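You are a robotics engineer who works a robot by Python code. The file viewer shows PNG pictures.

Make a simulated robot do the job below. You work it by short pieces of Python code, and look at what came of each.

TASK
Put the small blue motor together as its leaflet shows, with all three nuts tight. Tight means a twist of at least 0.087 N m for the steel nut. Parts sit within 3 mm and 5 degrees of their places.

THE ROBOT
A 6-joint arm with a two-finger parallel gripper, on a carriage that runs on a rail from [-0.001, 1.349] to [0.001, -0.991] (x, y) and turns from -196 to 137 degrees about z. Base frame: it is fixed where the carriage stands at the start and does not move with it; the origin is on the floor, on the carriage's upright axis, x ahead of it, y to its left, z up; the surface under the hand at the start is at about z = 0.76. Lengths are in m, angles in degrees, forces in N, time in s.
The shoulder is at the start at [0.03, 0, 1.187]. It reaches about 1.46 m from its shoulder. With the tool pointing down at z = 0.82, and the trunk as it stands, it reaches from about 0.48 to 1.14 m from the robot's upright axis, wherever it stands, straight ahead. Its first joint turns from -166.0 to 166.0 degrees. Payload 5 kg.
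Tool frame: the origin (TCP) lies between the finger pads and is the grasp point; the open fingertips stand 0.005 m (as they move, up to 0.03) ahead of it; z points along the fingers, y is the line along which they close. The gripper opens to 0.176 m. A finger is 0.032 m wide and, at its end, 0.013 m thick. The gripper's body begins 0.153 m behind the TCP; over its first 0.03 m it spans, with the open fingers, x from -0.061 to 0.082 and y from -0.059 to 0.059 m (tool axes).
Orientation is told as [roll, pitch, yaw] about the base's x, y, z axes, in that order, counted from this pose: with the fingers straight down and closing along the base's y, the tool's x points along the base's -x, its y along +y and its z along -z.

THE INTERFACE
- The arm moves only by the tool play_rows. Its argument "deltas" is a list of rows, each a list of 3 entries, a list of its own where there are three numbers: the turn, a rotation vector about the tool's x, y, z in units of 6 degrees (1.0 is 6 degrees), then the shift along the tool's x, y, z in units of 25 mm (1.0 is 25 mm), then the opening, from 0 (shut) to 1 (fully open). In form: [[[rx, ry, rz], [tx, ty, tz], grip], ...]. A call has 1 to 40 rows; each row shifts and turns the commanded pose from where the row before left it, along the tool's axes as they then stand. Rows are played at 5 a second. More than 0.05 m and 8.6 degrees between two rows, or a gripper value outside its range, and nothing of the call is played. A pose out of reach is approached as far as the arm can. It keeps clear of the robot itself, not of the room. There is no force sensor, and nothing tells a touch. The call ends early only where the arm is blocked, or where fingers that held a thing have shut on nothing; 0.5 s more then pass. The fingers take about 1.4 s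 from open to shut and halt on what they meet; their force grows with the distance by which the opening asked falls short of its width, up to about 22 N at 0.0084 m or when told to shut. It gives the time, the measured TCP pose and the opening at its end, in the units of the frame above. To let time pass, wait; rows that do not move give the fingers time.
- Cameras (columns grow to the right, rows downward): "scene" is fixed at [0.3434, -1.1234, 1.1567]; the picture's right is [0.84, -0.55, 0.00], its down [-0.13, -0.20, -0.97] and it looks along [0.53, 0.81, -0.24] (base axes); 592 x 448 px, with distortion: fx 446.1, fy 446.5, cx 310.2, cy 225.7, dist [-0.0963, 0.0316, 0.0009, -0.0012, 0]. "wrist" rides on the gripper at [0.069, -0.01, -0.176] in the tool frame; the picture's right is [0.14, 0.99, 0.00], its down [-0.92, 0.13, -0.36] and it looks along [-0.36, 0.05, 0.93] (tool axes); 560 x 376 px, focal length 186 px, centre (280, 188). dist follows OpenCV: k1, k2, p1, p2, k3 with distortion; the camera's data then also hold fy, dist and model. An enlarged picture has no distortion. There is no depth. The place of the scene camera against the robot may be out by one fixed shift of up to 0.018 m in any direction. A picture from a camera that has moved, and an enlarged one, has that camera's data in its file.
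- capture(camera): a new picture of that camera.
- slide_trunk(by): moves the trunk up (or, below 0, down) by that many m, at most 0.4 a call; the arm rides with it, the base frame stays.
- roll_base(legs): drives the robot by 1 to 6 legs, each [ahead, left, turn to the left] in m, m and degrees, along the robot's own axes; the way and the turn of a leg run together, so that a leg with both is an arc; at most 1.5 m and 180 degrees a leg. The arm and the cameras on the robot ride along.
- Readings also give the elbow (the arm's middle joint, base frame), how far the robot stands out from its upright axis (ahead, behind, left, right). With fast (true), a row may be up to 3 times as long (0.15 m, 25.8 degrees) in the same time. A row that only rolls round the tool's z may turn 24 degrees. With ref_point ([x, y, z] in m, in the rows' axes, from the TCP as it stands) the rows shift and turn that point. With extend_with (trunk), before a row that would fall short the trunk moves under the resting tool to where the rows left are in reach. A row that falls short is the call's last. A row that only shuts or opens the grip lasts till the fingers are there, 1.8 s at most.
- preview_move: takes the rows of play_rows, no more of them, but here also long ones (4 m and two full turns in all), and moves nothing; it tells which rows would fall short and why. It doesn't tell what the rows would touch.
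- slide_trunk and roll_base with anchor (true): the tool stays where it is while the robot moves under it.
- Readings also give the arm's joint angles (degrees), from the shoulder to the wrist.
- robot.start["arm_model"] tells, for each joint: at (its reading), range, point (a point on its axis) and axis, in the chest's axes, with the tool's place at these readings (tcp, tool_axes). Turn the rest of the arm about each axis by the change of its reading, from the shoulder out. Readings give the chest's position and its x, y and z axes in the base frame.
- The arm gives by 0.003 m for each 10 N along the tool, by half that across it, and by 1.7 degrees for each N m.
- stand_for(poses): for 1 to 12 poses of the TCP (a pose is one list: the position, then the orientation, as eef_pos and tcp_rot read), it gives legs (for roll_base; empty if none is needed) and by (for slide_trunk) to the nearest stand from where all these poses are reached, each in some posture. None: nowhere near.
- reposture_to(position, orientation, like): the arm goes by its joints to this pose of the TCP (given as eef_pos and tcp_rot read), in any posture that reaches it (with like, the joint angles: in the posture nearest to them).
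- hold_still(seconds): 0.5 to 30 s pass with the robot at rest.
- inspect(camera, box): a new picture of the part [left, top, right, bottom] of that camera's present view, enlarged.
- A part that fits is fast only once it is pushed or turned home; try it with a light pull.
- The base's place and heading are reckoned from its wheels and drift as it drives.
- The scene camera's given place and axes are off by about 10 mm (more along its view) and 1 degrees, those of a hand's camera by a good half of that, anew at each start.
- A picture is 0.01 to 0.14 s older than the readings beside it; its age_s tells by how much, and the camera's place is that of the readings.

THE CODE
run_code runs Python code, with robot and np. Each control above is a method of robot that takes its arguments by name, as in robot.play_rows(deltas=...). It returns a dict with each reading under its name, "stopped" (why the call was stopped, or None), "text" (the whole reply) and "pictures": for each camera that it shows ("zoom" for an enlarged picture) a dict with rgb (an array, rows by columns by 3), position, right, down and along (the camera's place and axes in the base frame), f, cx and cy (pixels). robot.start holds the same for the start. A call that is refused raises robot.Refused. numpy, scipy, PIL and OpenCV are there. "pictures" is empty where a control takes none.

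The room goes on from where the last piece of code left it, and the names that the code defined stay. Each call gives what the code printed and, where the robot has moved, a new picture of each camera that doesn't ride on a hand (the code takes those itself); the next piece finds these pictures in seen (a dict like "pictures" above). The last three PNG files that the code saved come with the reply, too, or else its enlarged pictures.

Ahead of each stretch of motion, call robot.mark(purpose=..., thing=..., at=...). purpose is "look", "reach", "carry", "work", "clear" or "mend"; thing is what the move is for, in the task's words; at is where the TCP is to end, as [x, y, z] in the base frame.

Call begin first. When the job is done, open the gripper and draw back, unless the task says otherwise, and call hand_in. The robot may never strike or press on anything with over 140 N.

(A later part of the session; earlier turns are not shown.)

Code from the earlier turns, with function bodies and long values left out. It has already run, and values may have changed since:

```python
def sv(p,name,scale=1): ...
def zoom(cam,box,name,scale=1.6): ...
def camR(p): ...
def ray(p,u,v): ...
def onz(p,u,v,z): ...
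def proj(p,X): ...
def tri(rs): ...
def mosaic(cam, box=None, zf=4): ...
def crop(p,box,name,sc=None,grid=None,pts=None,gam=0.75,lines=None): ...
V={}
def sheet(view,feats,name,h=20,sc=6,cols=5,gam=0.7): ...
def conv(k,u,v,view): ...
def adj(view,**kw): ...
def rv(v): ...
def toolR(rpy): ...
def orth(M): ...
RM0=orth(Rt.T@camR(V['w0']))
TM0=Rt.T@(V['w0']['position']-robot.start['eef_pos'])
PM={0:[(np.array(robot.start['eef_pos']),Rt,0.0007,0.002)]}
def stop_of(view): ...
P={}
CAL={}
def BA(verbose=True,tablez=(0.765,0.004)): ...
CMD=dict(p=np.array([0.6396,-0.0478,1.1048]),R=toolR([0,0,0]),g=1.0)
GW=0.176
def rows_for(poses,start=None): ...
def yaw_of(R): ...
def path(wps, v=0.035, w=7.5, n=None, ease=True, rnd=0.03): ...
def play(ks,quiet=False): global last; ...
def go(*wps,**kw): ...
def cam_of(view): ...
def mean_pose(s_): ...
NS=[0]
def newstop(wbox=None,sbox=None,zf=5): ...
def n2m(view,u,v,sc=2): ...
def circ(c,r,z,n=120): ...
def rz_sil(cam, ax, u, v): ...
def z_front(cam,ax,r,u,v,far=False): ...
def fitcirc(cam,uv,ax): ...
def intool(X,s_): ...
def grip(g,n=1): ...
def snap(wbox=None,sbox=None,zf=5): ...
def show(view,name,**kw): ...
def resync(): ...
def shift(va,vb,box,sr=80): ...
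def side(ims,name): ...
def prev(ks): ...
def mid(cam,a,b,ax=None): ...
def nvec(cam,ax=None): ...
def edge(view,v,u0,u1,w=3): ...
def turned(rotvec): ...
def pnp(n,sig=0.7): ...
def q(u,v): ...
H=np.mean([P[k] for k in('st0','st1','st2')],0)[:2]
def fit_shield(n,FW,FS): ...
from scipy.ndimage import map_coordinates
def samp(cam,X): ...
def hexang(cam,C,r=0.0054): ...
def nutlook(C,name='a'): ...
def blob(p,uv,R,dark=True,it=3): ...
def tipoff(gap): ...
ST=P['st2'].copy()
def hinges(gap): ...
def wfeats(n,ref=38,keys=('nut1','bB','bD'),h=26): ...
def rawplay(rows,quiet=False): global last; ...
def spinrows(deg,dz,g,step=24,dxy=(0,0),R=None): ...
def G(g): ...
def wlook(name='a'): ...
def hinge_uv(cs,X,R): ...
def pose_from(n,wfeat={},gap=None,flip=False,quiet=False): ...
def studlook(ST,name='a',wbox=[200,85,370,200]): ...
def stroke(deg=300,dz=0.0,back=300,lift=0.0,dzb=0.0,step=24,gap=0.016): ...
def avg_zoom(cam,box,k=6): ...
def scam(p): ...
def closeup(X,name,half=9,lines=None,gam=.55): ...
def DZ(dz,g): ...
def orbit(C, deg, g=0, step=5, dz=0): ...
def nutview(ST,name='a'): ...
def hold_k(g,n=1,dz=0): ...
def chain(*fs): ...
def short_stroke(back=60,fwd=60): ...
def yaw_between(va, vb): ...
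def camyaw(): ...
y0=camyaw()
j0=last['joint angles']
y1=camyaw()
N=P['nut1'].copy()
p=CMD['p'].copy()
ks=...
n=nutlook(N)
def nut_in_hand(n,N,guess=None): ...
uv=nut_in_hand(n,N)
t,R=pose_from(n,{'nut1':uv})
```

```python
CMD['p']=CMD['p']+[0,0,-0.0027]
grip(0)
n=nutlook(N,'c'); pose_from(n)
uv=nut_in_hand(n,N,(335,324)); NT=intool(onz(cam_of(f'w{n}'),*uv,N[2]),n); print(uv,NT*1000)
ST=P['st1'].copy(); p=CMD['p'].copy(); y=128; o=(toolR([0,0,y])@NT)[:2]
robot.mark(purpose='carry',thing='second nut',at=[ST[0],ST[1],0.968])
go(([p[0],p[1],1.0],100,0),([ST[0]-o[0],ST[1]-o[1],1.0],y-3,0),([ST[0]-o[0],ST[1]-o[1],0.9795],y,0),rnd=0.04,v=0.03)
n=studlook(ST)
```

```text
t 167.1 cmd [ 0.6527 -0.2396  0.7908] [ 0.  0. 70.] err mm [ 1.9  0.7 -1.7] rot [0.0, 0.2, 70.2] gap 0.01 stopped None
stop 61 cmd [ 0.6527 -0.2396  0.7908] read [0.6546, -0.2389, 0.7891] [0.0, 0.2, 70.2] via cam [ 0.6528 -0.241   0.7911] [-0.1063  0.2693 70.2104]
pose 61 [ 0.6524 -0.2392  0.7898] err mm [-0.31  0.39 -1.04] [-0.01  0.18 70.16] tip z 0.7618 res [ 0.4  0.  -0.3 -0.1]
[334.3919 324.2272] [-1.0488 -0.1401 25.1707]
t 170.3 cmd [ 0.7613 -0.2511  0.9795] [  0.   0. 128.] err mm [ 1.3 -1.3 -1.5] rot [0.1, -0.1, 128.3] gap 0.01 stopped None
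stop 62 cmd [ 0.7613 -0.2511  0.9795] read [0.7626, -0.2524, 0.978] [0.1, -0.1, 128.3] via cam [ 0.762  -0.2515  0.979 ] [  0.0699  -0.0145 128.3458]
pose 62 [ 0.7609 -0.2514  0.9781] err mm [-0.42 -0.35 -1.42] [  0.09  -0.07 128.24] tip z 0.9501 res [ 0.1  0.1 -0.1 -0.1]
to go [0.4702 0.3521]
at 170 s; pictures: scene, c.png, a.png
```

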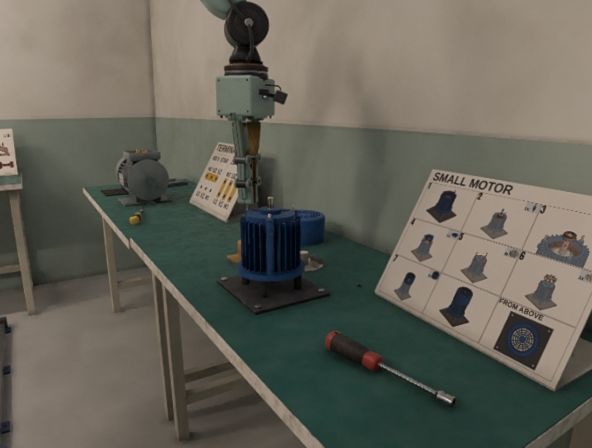

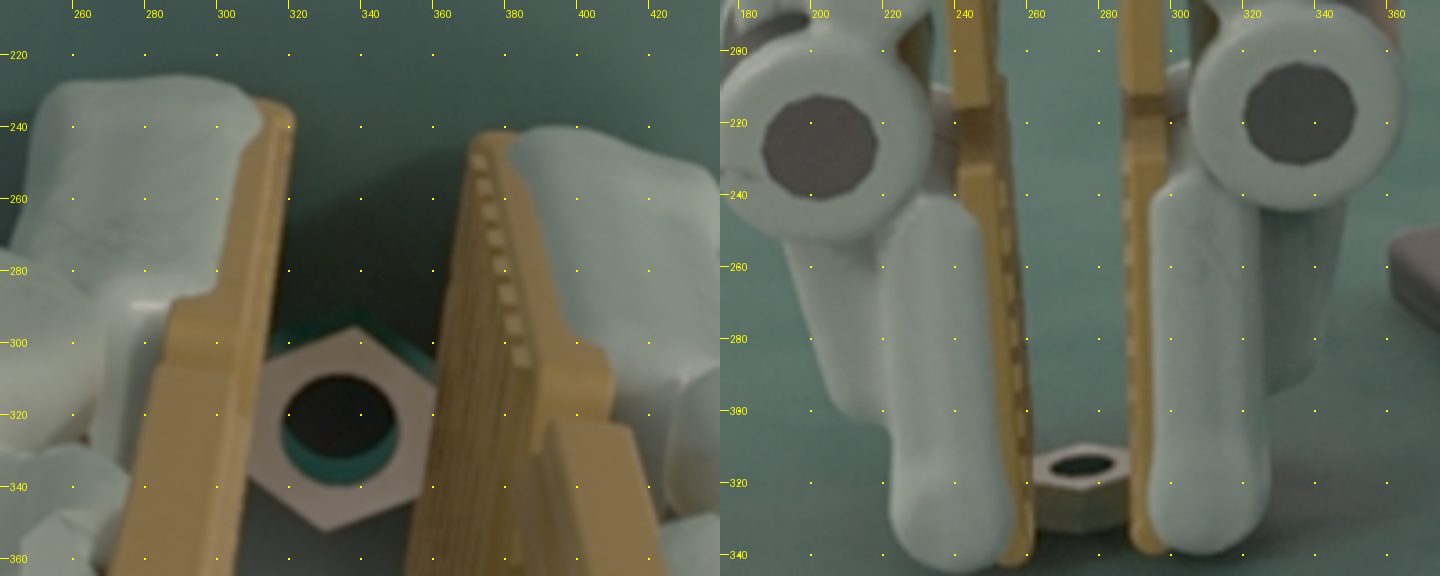

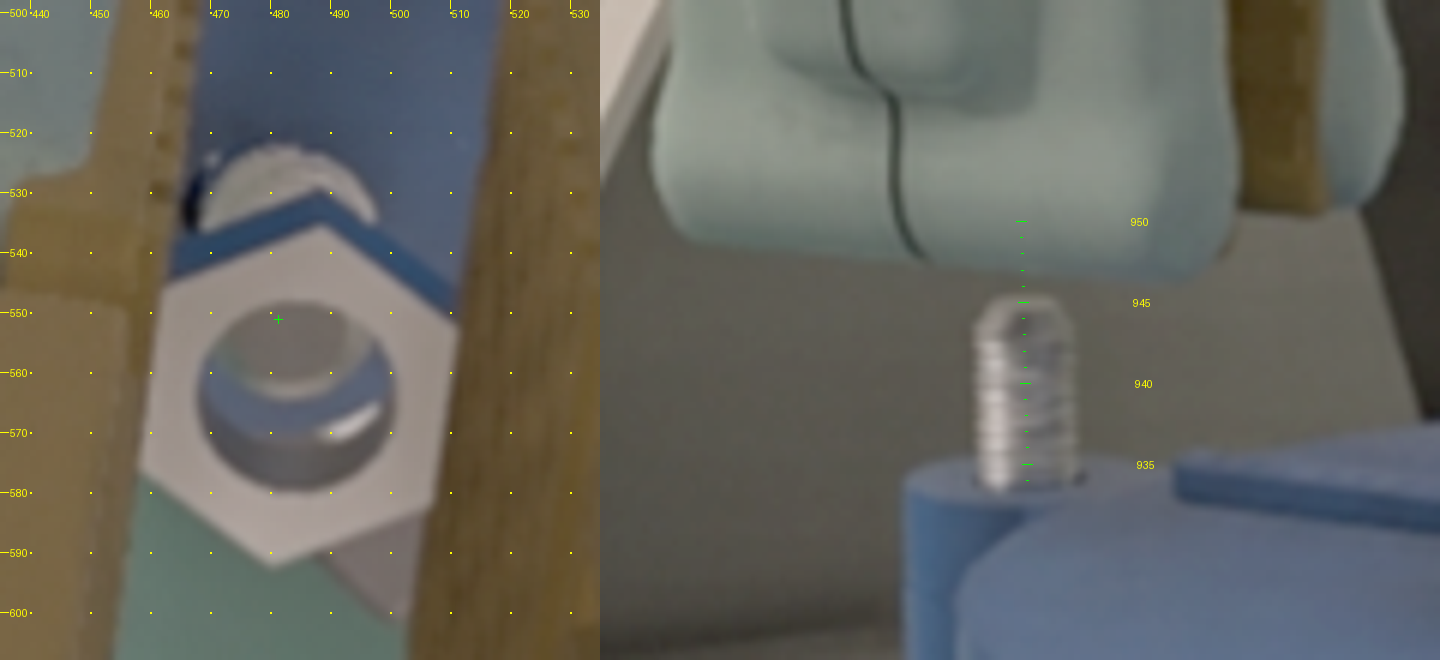

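```python
go((CMD['p']+[0.0002,0.0002,-0.0100],None,0),n=6)
n=studlook(ST)
```

```text
t 171.6 cmd [ 0.7615 -0.2509  0.9695] [  0.   0. 128.] err mm [ 1.5 -0.6 -0.1] rot [0.3, 0.0, 128.3] gap 0.01 stopped None
stop 63 cmd [ 0.7615 -0.2509  0.9695] read [0.763, -0.2515, 0.9694] [0.3, 0.0, 128.3] via cam [ 0.7624 -0.2503  0.972 ] [  0.102    0.0666 128.1897]
pose 63 [ 0.7615 -0.2507  0.9698] err mm [-0.08  0.15  0.31] [  0.22   0.01 128.21] tip z 0.9419 res [ 0.2  0.  -0.1 -0.1]
to go [-0.0427 -0.2864]
at 172 s; pictures: scene, a.png
```

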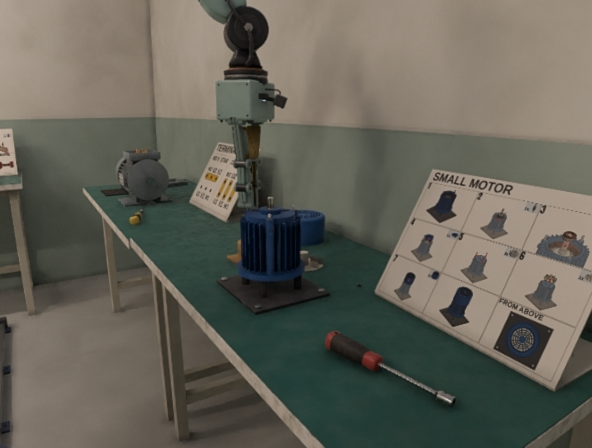

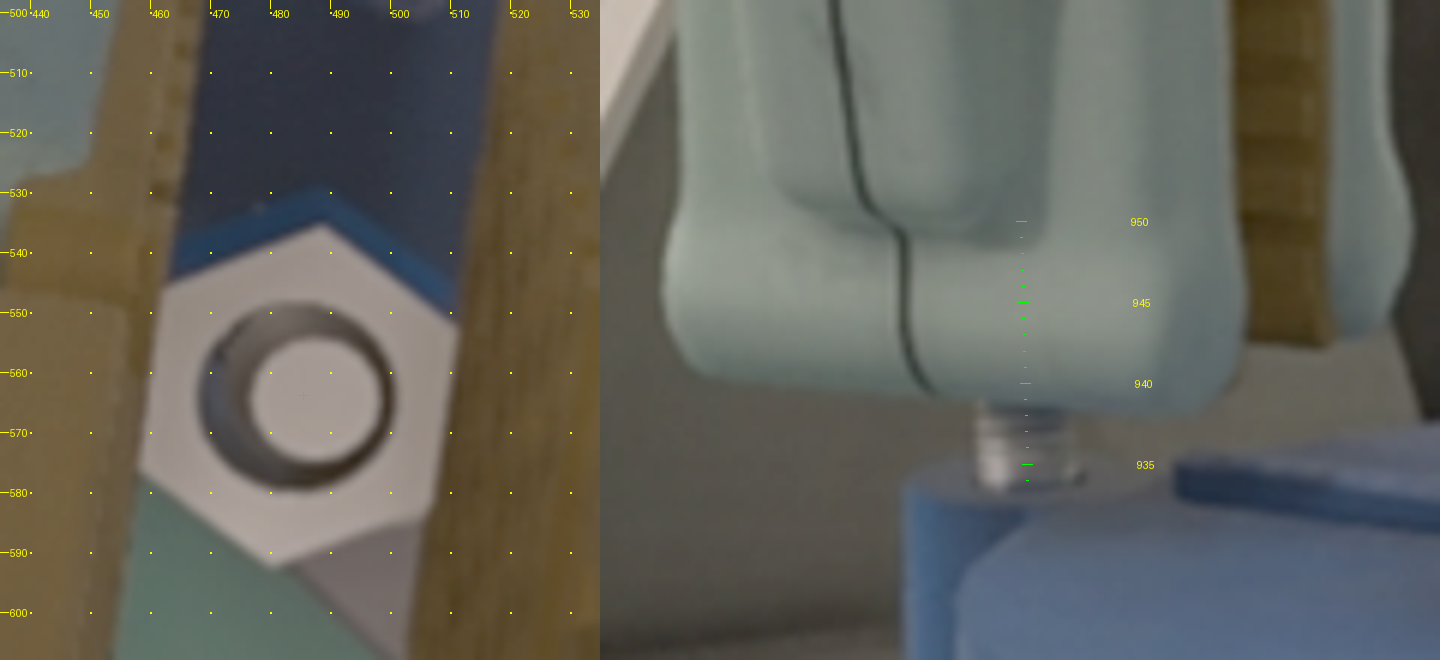

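```python
robot.mark(purpose='work',thing='second nut',at=[ST[0],ST[1],0.963])
NT=np.array([0,-0.0001,0.025])
play(chain(lambda:hold_k(0.016),lambda:path([(CMD['p']+[-0.0011,0.0001,-0.001],None,0.016)],n=2)))
n=studlook(ST)
```

```text
t 172.7 cmd [ 0.7604 -0.2508  0.9685] [  0.   0. 128.] err mm [-0.2  1.4 -1.3] rot [0.3, 0.0, 128.3] gap 0.0166 stopped None
stop 64 cmd [ 0.7604 -0.2508  0.9685] read [0.7602, -0.2494, 0.9672] [0.3, 0.0, 128.3] via cam [ 0.7615 -0.2496  0.9701] [  0.0783   0.0321 128.4257]
pose 64 [ 0.76   -0.2495  0.9684] err mm [-0.5   1.24 -0.13] [  0.22   0.01 128.26] tip z 0.9398 res [ 0.1  0.1 -0.1 -0.1]
to go [ 0.8573 -0.629 ]
at 173 s; pictures: scene, a.png
```

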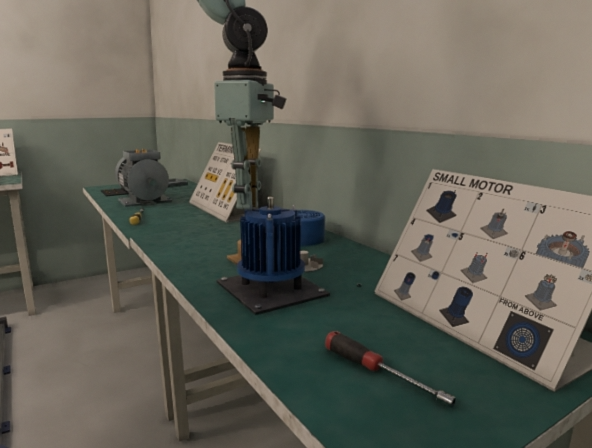

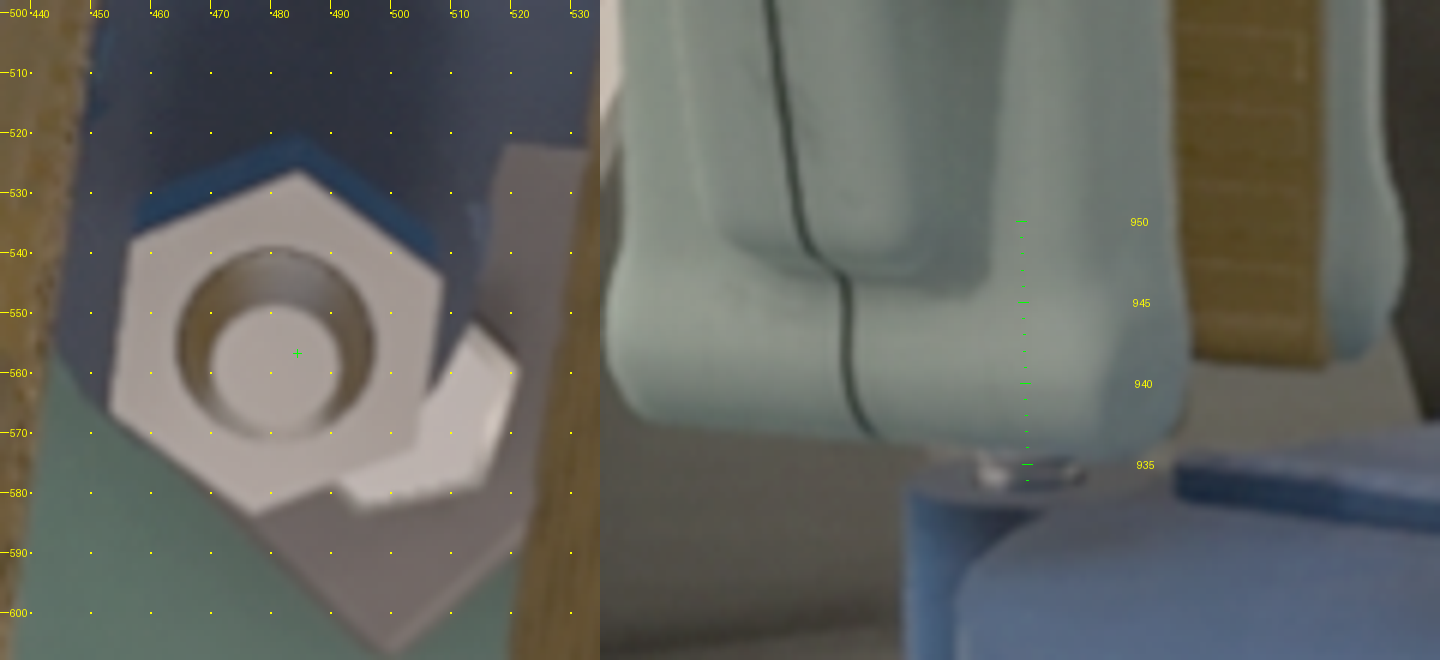

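```python
from scipy.ndimage import gaussian_filter
from scipy.optimize import minimize
def fit_nut(n,ST,ztop):
    cw=cam_of(f'w{n}'); im=gaussian_filter(np.log(cw['rgb'].astype(float)+8),(0.8,0.8,0))
    def S(X):
        uv=proj(cw,X); return np.stack([map_coordinates(im[...,c],[uv[...,1]-.5,uv[...,0]-.5],order=1) for c in range(3)],-1)
    t,R=CAL['pose'][n]; a=np.linspace(0,2*np.pi,48,endpoint=False); U=np.c_[np.cos(a),np.sin(a),0*a]
    g=np.arange(-18,19)*0.0001; D=np.stack(np.meshgrid(g,g,[0]),-1).reshape(-1,1,3)
    sc=np.clip((S(ST+D+U*0.00175)-S(ST+D+U*0.00235))[...,2],-.3,.3).mean(1); d=D[sc.argmax(),0]; C=ST+d
    yw=np.degrees(np.arctan2(R[1,0],R[0,0])); best=(-9,)
    for dz in np.arange(-20,21)*0.0001:
        for an in np.arange(-30,30,1.):
            k=np.radians(yw+an+30+60*np.arange(6)); Nn=np.c_[np.cos(k),np.sin(k),0*k][:,None]; T=np.c_[-np.sin(k),np.cos(k),0*k][:,None]
            X=np.r_[C[:2],ztop+dz]+Nn*0.005+T*np.linspace(-.0024,.0024,9)[None,:,None]
            ok=(np.abs((X-C)@R[:,1])<0.0035)
            s_=(np.clip(np.linalg.norm(S(X-Nn*0.0002)-S(X+Nn*0.0002),axis=-1),0,.5)*ok).sum()/ok.sum()
            if s_>best[0]: best=(s_,ztop+dz,an)
    return proj(cw,C),best
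def nutstate(ST,key,ztop,name='a'):
    cs=dict(cam_of('s0')); u,v=proj(cs,ST); u=u/5+100; v=v/5
    flip=(CMD['R'][:,0]@(cs['position']-ST))<0
    NS[0]+=1; n=NS[0]; p=V[f'w{n}']=mosaic('wrist',[235,145,328,207],6); V[f's{n}']=mosaic('scene',[int(u)-45,int(v)-48,int(u)+45,int(v)+20],6)
    Rc=orth(camR(p))@RM0.T
    PM[n]=[(np.array(last['eef_pos']),toolR(last['tcp_rot']),0.0007,0.002),(np.array(p['position'])-Rc@TM0,Rc,0.0015,0.004)]
    pose_from(n,flip=flip,quiet=True); uv,b=fit_nut(n,ST,ztop); t,R=pose_from(n,{key:uv},flip=flip)
    print('  nut top %.4f lag %.0f score %.2f'%(b[1],b[2],b[0]),'stud in tool',intool(ST,n)[:2]*1000,'to go',(ST-(t+R@NT))[:2]*1000)
    cs=cam_of(f's{n}'); cw=cam_of(f'w{n}'); u,v=proj(cs,ST); a,c=proj(cw,np.r_[ST[:2],b[1]])
    k=np.arctan2(R[1,0],R[0,0])+np.radians(b[2]+60*np.arange(6)); X=np.r_[ST[:2],b[1]]+0.00577*np.c_[np.cos(k),np.sin(k),0*k]
    side([crop(V[f'w{n}'],[a-50,c-45,a+50,c+45],None,grid=10,sc=5,gam=.6,pts=np.r_[[proj(cw,ST)],proj(cw,X)]),crop(V[f's{n}'],[u-80,v-30,u+80,v+60],None,sc=5,gam=.6)],name)
    return dict(n=n,top=b[1],lag=b[2],tip=t[2]-tipoff(last['finger_gap']),togo=(ST-(t+R@NT))[:2])
s=nutstate(ST,'st1',0.9427,'a')
d=s['togo']*0.7
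rawplay([[[0,0,0],(CMD['R'].T@np.r_[d,-0.0012]/0.025).tolist(),0.016/GW]]+G(0)+spinrows(300,0.0008,0))
s=nutstate(ST,'st1',0.9419,'b')
```

```text
pose 65 [ 0.7597 -0.2502  0.9684] err mm [-0.78  0.56 -0.05] [  0.25   0.04 128.31] tip z 0.9399 res [ 0.3  0.1  0.1  0.  -0.  -0.2]
  nut top 0.9435 lag 0 score 0.48 stud in tool [ 0.6483 -1.0327] to go [1.1382 0.0745]
t 177.3 cmd [ 0.7612 -0.2507  0.9665] [   0.    0. -172.] err mm [ 1.3  0.8 -0. ] rot [-0.2, 0.2, -171.9] gap 0.0099 J6 152.6 stopped None
pose 66 [ 0.7612 -0.2505  0.9665] err mm [-0.03  0.24 -0.01] [  -0.22    0.15 -171.85] tip z 0.9385 res [-0.4  0.1  0.2 -0.2 -0.1  0.2]
  nut top 0.9421 lag 1 score 0.50 stud in tool [-0.4088 -0.2946] to go [-0.439   0.1203]
at 177 s; pictures: scene, a.png, b.png
```

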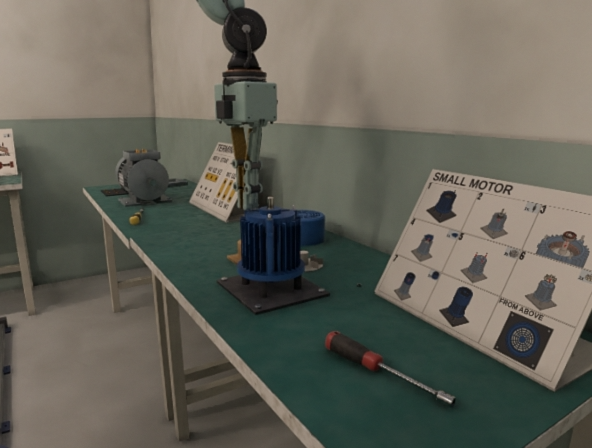

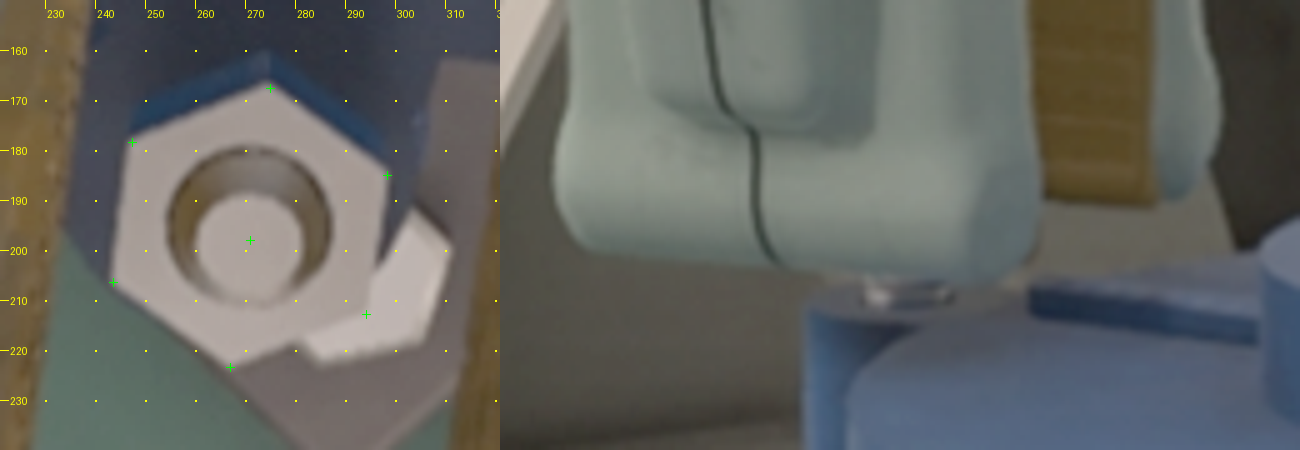

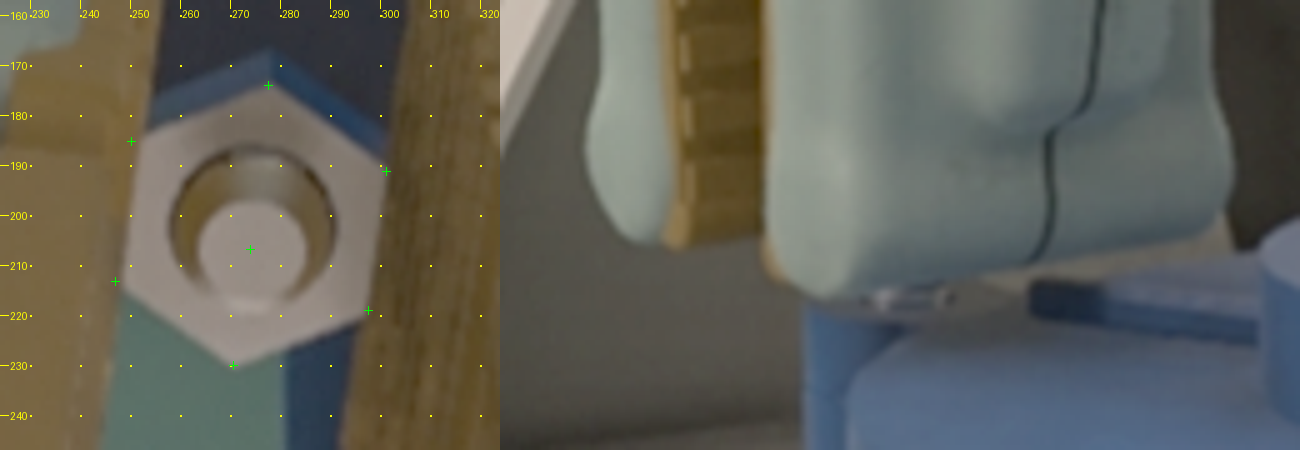

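```python
def stroke(deg=300,dz=0.0,back=300,g=0.0,gap=0.0155,dxy=(0,0),dzb=0):
    rawplay(G(gap)+spinrows(-back,dzb,gap,dxy=dxy)+G(g)+spinrows(deg,dz,g))
stroke(dz=0.0008,dxy=s['togo']*0.7)
s=nutstate(ST,'st1',0.9411,'a')
if s['top']-s['tip']>0.0025:
    stroke(dz=max(0,s['tip']-0.9372),g=0.0075,dxy=s['togo']*0.5)
    s=nutstate(ST,'st1',0.9403,'b')
```

```text
t 186.2 cmd [ 0.7609 -0.2506  0.9657] [   0.    0. -172.] err mm [ 0.9  0.4 -0.6] rot [0.1, 0.1, -172.0] gap 0.0099 J6 153.2 stopped None
pose 67 [ 0.7618 -0.2503  0.965 ] err mm [ 0.82  0.28 -0.74] [   0.05    0.04 -171.91] tip z 0.937 res [-0.9 -0.  -0.1 -0.2 -0.4  0.5]
  nut top 0.9414 lag 1 score 0.50 stud in tool [-0.9195 -0.3402] to go [-0.9484  0.112 ]
t 194.8 cmd [ 0.7605 -0.2506  0.9657] [   0.    0. -172.] err mm [ 1.2  0.9 -1.4] rot [0.1, -0.3, -172.1] gap 0.0099 J6 153.7 stopped None
pose 68 [ 0.7609 -0.2503  0.965 ] err mm [ 0.46  0.21 -0.67] [   0.03   -0.37 -171.99] tip z 0.9371 res [-1.2 -0.2 -0.  -0.1 -0.5  0.6]
  nut top 0.9406 lag 0 score 0.50 stud in tool [ 0.0484 -0.2294] to go [0.0614 0.1417]
at 195 s; pictures: scene, a.png, b.png
```

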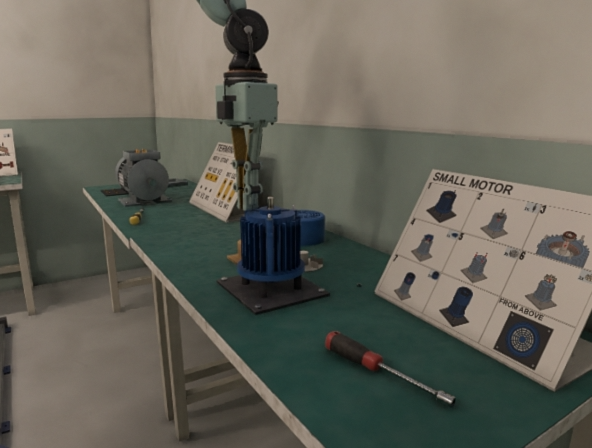

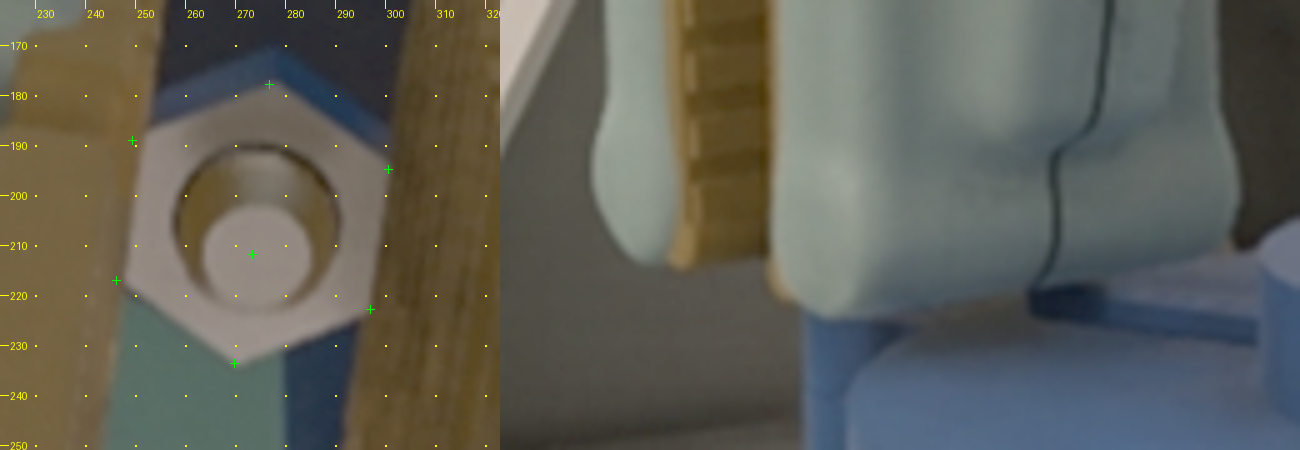

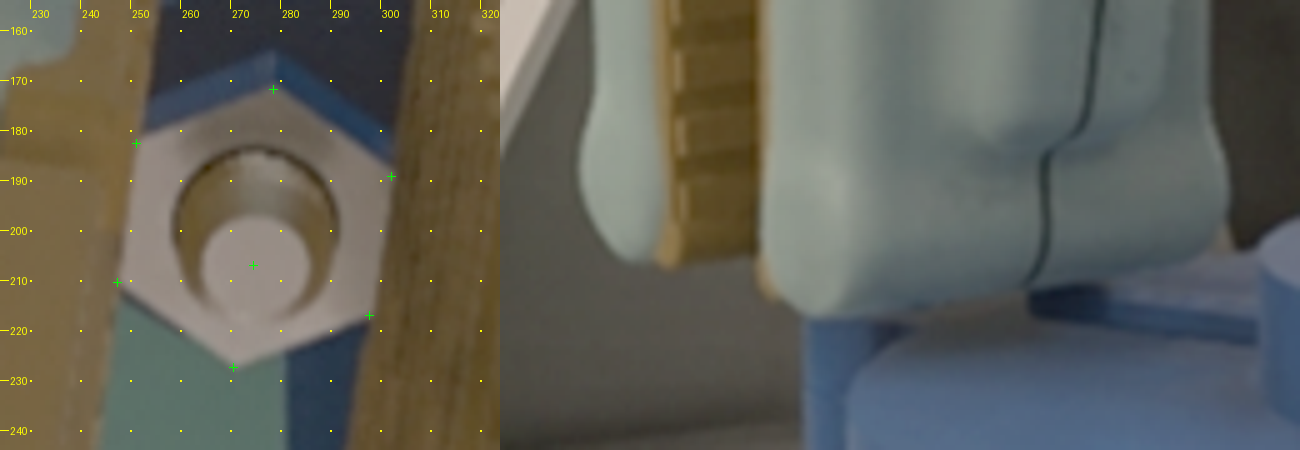

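```python
stroke(g=0.0082)
s=nutstate(ST,'st1',0.9396,'a')
if s['top']-s['tip']>0.0012 and abs(s['lag'])<6:
    stroke(deg=160,g=0.0082)
    s=nutstate(ST,'st1',0.9392,'b')
```

```text
t 203.2 cmd [ 0.7605 -0.2506  0.9657] [   0.    0. -172.] err mm [ 1.7  0.8 -1.4] rot [-0.2, -0.3, -172.2] gap 0.0099 J6 153.3 stopped None
pose 69 [ 0.7614 -0.2505  0.965 ] err mm [ 0.91  0.04 -0.66] [  -0.29   -0.38 -172.06] tip z 0.9371 res [-1.4 -0.1  0.4 -0.1 -0.4  0.5]
  nut top 0.9396 lag 1 score 0.50 stud in tool [-0.3675 -0.357 ] to go [-0.3638  0.1841]
t 210.2 cmd [ 0.7605 -0.2506  0.9657] [  0.   0. -32.] err mm [ 1.2  1.  -1.6] rot [-0.3, 0.0, -32.3] gap 0.0099 J6 13.9 stopped None
pose 70 [ 0.7608 -0.2498  0.9662] err mm [0.38 0.74 0.54] [  0.34   0.08 -32.2 ] tip z 0.9383 res [ 0.1  6.1 -1.  -5.4 -0.  -0.7]
  nut top 0.9392 lag -1 score 0.46 stud in tool [-0.1729 -0.4131] to go [-0.0277 -0.3782]
at 210 s; pictures: scene, a.png, b.png
```

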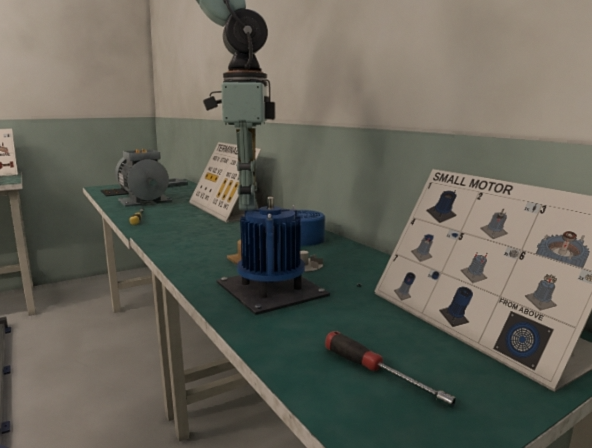

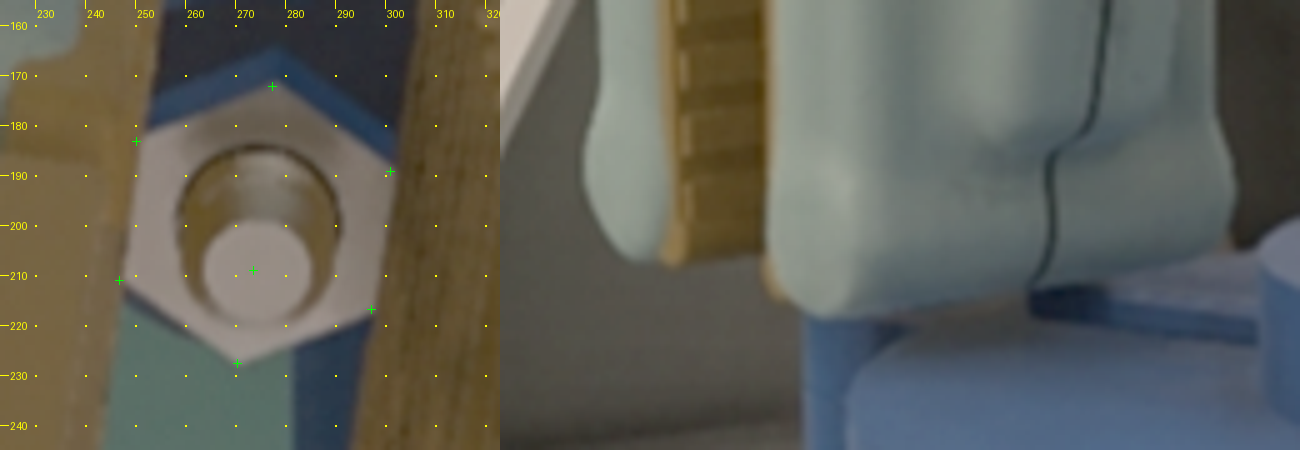

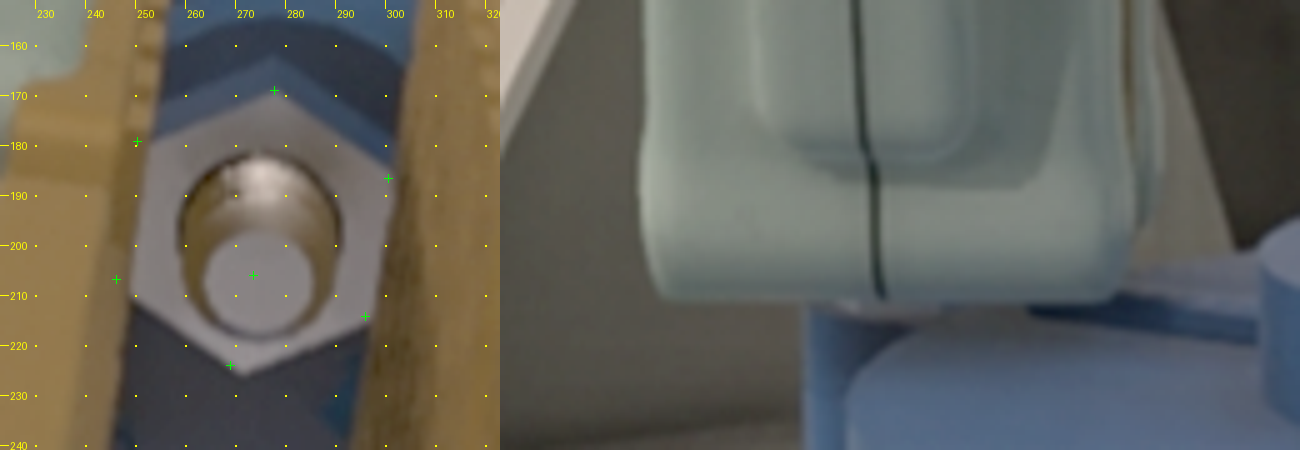

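```python
CC=CMD['p'].copy(); o=0.010*CMD['R'][:,0]
play(chain(lambda:hold_k(0.0155),lambda:path([(CC+o,None,0.0155),(CC+o+[0,0,-0.0024],None,0.0155)],n=4,rnd=0.001),lambda:hold_k(0),lambda:orbit(CC,70,0,6)))
def nutend(ST,name='a'):
    NS[0]+=1; n=NS[0]; p=V[f'w{n}']=mosaic('wrist',[235,145,328,207],6)
    cs=dict(cam_of('s0')); u,v=proj(cs,ST); u=u/5+100; v=v/5; V[f's{n}']=mosaic('scene',[int(u)-45,int(v)-48,int(u)+45,int(v)+20],6)
    Rc=orth(camR(p))@RM0.T
    PM[n]=[(np.array(last['eef_pos']),toolR(last['tcp_rot']),0.0007,0.002),(np.array(p['position'])-Rc@TM0,Rc,0.0015,0.004)]
    cs=cam_of(f's{n}'); cw=cam_of(f'w{n}'); u,v=proj(cs,ST); a,c=proj(cw,np.r_[ST[:2],.939])
    side([crop(V[f'w{n}'],[a-50,c-45,a+50,c+45],None,grid=10,sc=5,gam=.6),crop(V[f's{n}'],[u-100,v-30,u+100,v+60],None,sc=5,gam=.6)],name)
    print('yaw lag',round((yaw_of(Rc)[2]-CMD['rpy'][2]+180)%360-180,2))
nutend(ST,'a')
if last['finger_gap']<0.0102:
    short_stroke(60,40); nutend(ST,'b')
```

```text
t 214.6 cmd [ 0.7625 -0.2408  0.9633] [   0.    0. -102.] err mm [ 2.2  0.1 -2.4] rot [-0.2, -0.4, -101.8] gap 0.0099 stopped None
yaw lag 0.28
t 219.7 cmd [ 0.7591 -0.2407  0.9633] [  0.   0. -82.] err mm [ 0.3 -0.7 -0.9] rot [0.0, 0.1, -81.5] gap 0.0114 stopped None
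yaw lag 0.61
at 220 s; pictures: scene, a.png, b.png
```

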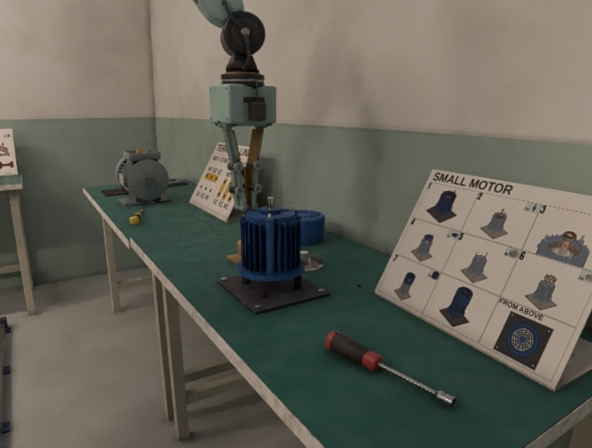

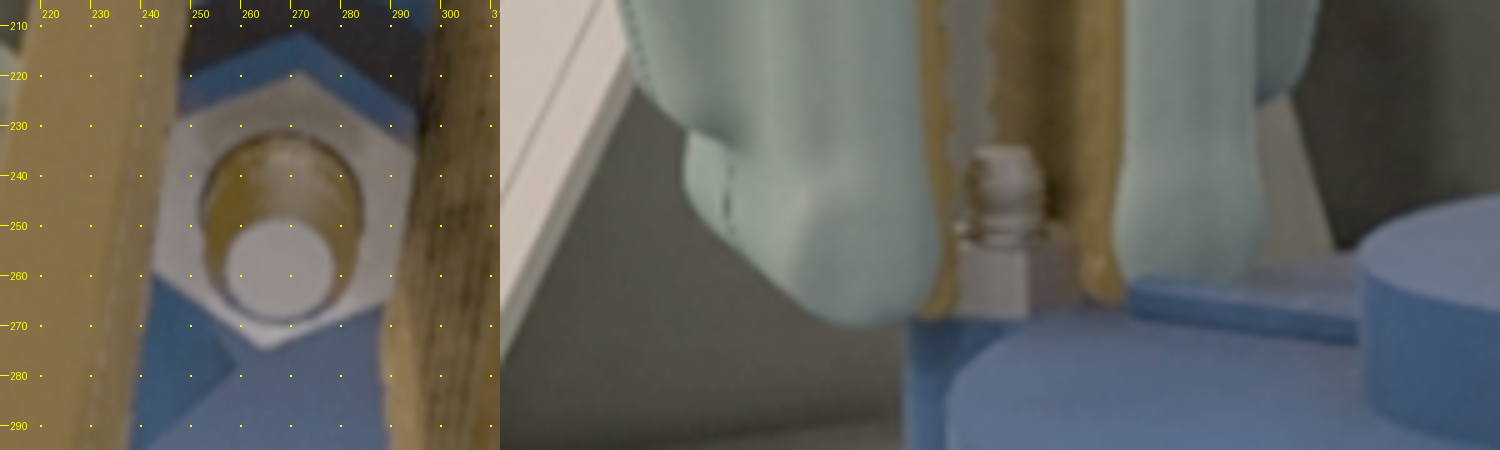

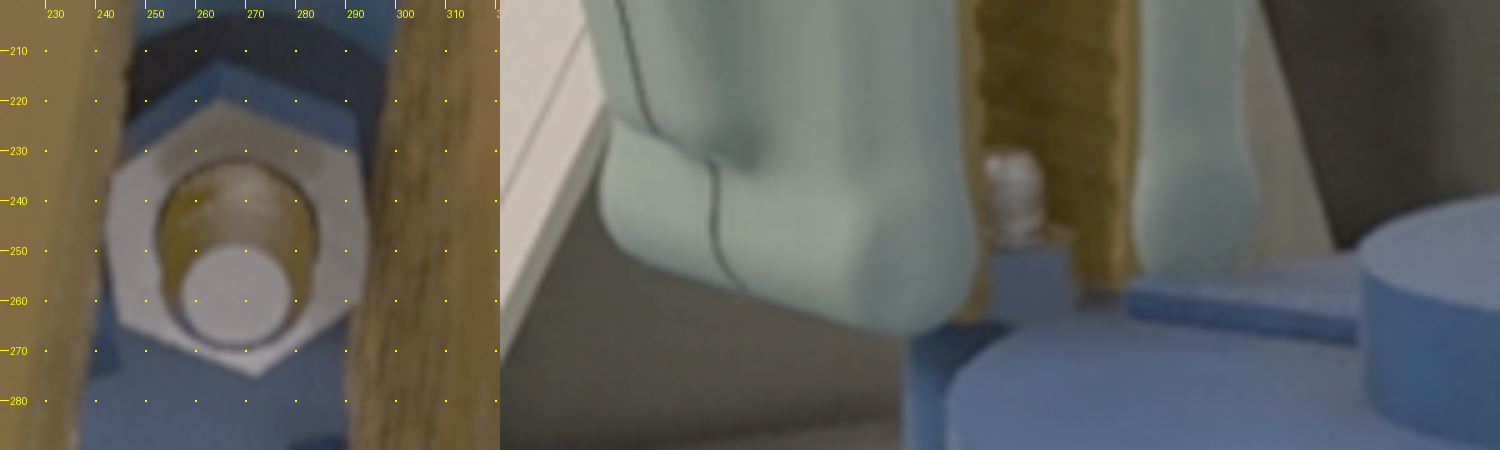

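```python
y0=camyaw(); grip(0.017); y1=camyaw(); print('spring back',y0,y1)
N=P['nut3'].copy(); p=CMD['p'].copy()
robot.mark(purpose='reach',thing='third nut',at=[N[0],N[1],0.79])
go(([p[0],p[1],0.98],-82,0.018),([p[0],p[1],1.03],-68,0.02),([N[0],N[1]-0.0004,1.0],25,0.02),([N[0],N[1]-0.0004,0.92],40,0.02),([N[0],N[1]-0.0004,0.7935],40,0.02),rnd=0.025,v=0.03,w=8.4)
n=nutlook(N)
pose_from(n); uv=nut_in_hand(n,N); print(uv); t,R=pose_from(n,{'nut3':uv}); print(intool(N,n)*1000,(N-t)*1000)
closeup(np.r_[H,.937],'b',half=22);
```

```text
t 220.5 cmd [ 0.7591 -0.2407  0.9633] [  0.   0. -82.] err mm [-0.2 -0.6 -0.8] rot [-0.1, 0.0, -81.9] gap 0.0169 stopped None
spring back [ -0.0301   0.2118 -81.3911] [ -0.1443   0.0043 -81.6843]
t 225.6 cmd [ 0.9677 -0.3906  0.7935] [ 0.  0. 40.] err mm [ 1.1  0.  -3.3] rot [0.2, 0.2, 40.0] gap 0.0202 stopped None
stop 73 cmd [ 0.9677 -0.3906  0.7935] read [0.9688, -0.3906, 0.7902] [0.2, 0.2, 40.0] via cam [ 0.9694 -0.3904  0.7918] [ 0.0503  0.0967 40.1482]
pose 73 [ 0.9683 -0.3908  0.7906] err mm [ 0.64 -0.14 -2.87] [ 0.15  0.15 40.02] tip z 0.7618 res [ 0.   0.1 -0.  -0.1]
[338.0862 313.2775]
pose 73 [ 0.9689 -0.3899  0.7902] err mm [ 1.23  0.79 -3.26] [ 0.22  0.15 40.05] tip z 0.7614 res [-0.2 -0.  -0.5 -0.1  0.4  0. ]
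[ 1.1245  0.3944 25.665 ] [ -1.2285  -0.3902 -25.6603]
at 226 s; pictures: scene, a.png, b.png
```

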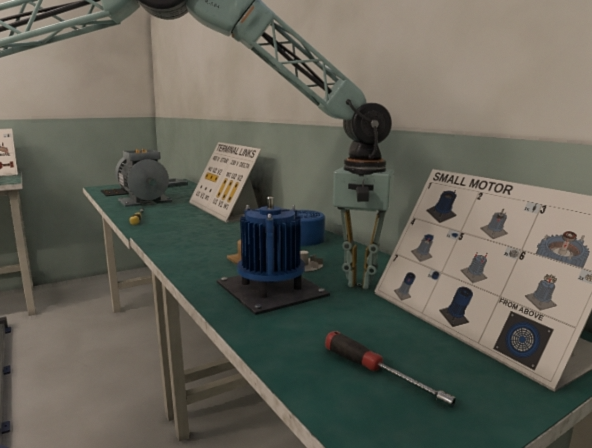

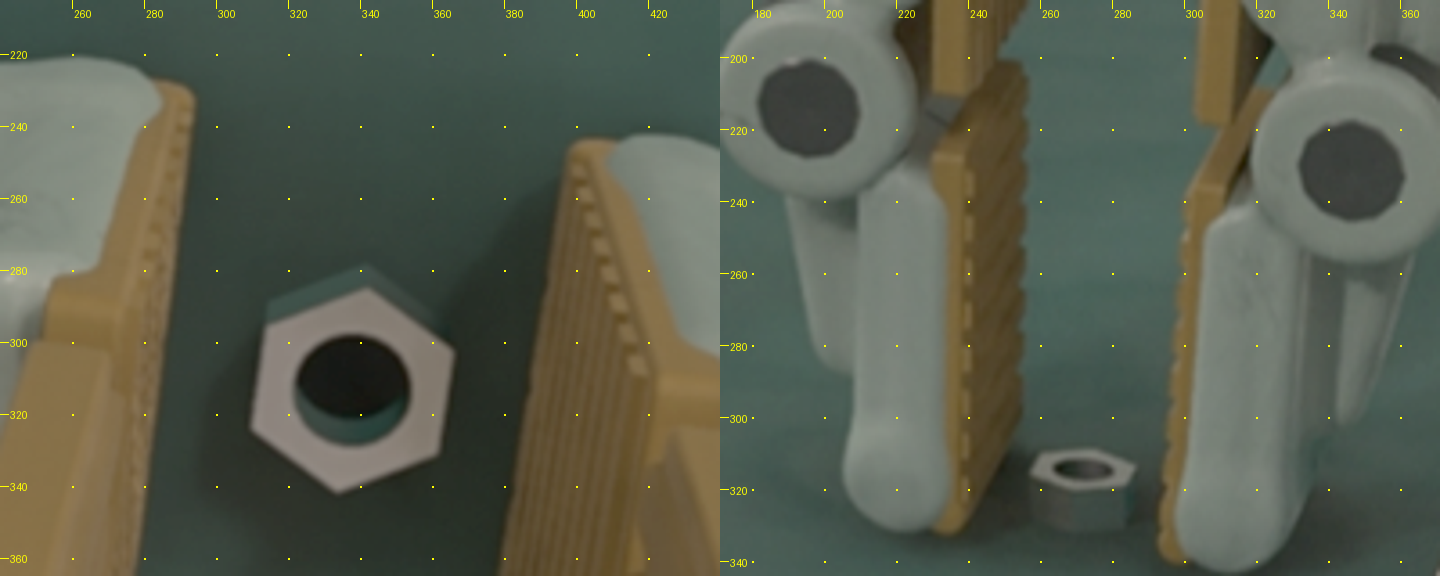

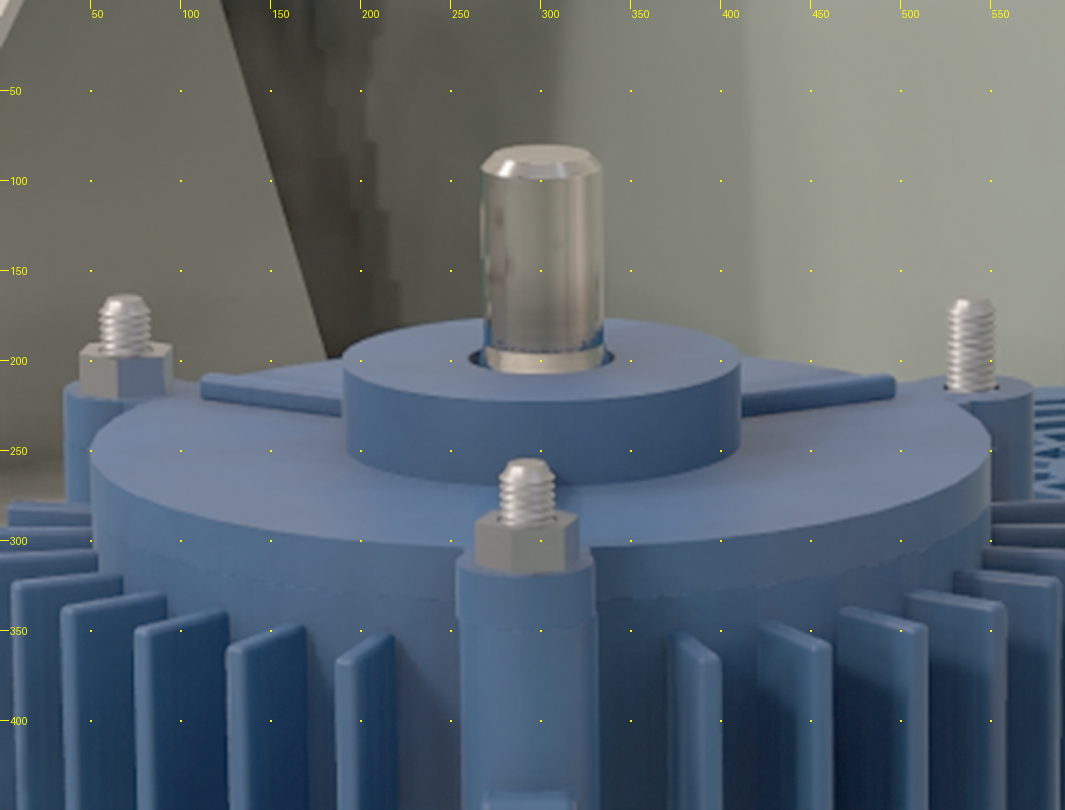

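```python
CMD['p']=CMD['p']+[0.0004,0,-0.0015]
play(chain(lambda:path([(CMD['p']+[-0.0009,-0.0003,-0.001],None,0.017)],n=1),lambda:hold_k(0)))
n=nutlook(N,'c'); pose_from(n)
uv=nut_in_hand(n,N,(335,319)); NT=intool(onz(cam_of(f'w{n}'),*uv,N[2]),n); print(uv,NT*1000)
assert NT[2]<0.026 and last['finger_gap']>0.0097
ST=P['st0'].copy(); p=CMD['p'].copy(); y=90; o=(toolR([0,0,y])@NT)[:2]
robot.mark(purpose='carry',thing='third nut',at=[ST[0],ST[1],0.968])
go(([p[0],p[1],0.85],42,0),([p[0]-0.01,p[1]+0.005,1.0],65,0),([ST[0]-o[0],ST[1]-o[1],1.0],y-2,0),([ST[0]-o[0],ST[1]-o[1],0.9795],y,0),rnd=0.04,v=0.03)
n=studlook(ST); show(f'w{n}','b')
```

```text
t 226.3 cmd [ 0.9672 -0.3909  0.791 ] [ 0.  0. 40.] err mm [ 2.3  0.8 -0.7] rot [0.2, 0.1, 40.0] gap 0.0099 stopped None
stop 74 cmd [ 0.9672 -0.3909  0.791 ] read [0.9695, -0.3901, 0.7903] [0.2, 0.1, 40.0] via cam [ 0.9676 -0.3913  0.7901] [ 0.0937  0.0476 40.1769]
pose 74 [ 0.9684 -0.3909  0.7901] err mm [ 1.18  0.01 -0.87] [ 0.15  0.07 40.04] tip z 0.7622 res [ 0.5  0.  -0.5 -0.1]
[335.5851 315.3705] [ 0.6655 -0.1391 25.554 ]
t 229.9 cmd [ 0.8477 -0.3003  0.9795] [ 0.  0. 90.] err mm [ 2.1  0.9 -1.7] rot [-0.1, -0.1, 90.4] gap 0.0099 stopped None
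stop 75 cmd [ 0.8477 -0.3003  0.9795] read [0.8498, -0.2994, 0.9778] [-0.1, -0.1, 90.4] via cam [ 0.8487 -0.3009  0.9805] [-0.0439  0.0593 90.5026]
pose 75 [ 0.8481 -0.3003  0.9794] err mm [ 0.46 -0.01 -0.07] [-0.1  -0.01 90.4 ] tip z 0.9515 res [ 0.4  0.1 -0.3 -0.   0.  -0.2 -0.   0.1]
to go [-0.5094  0.0056]
at 230 s; pictures: scene, c.png, a.png, b.png
```

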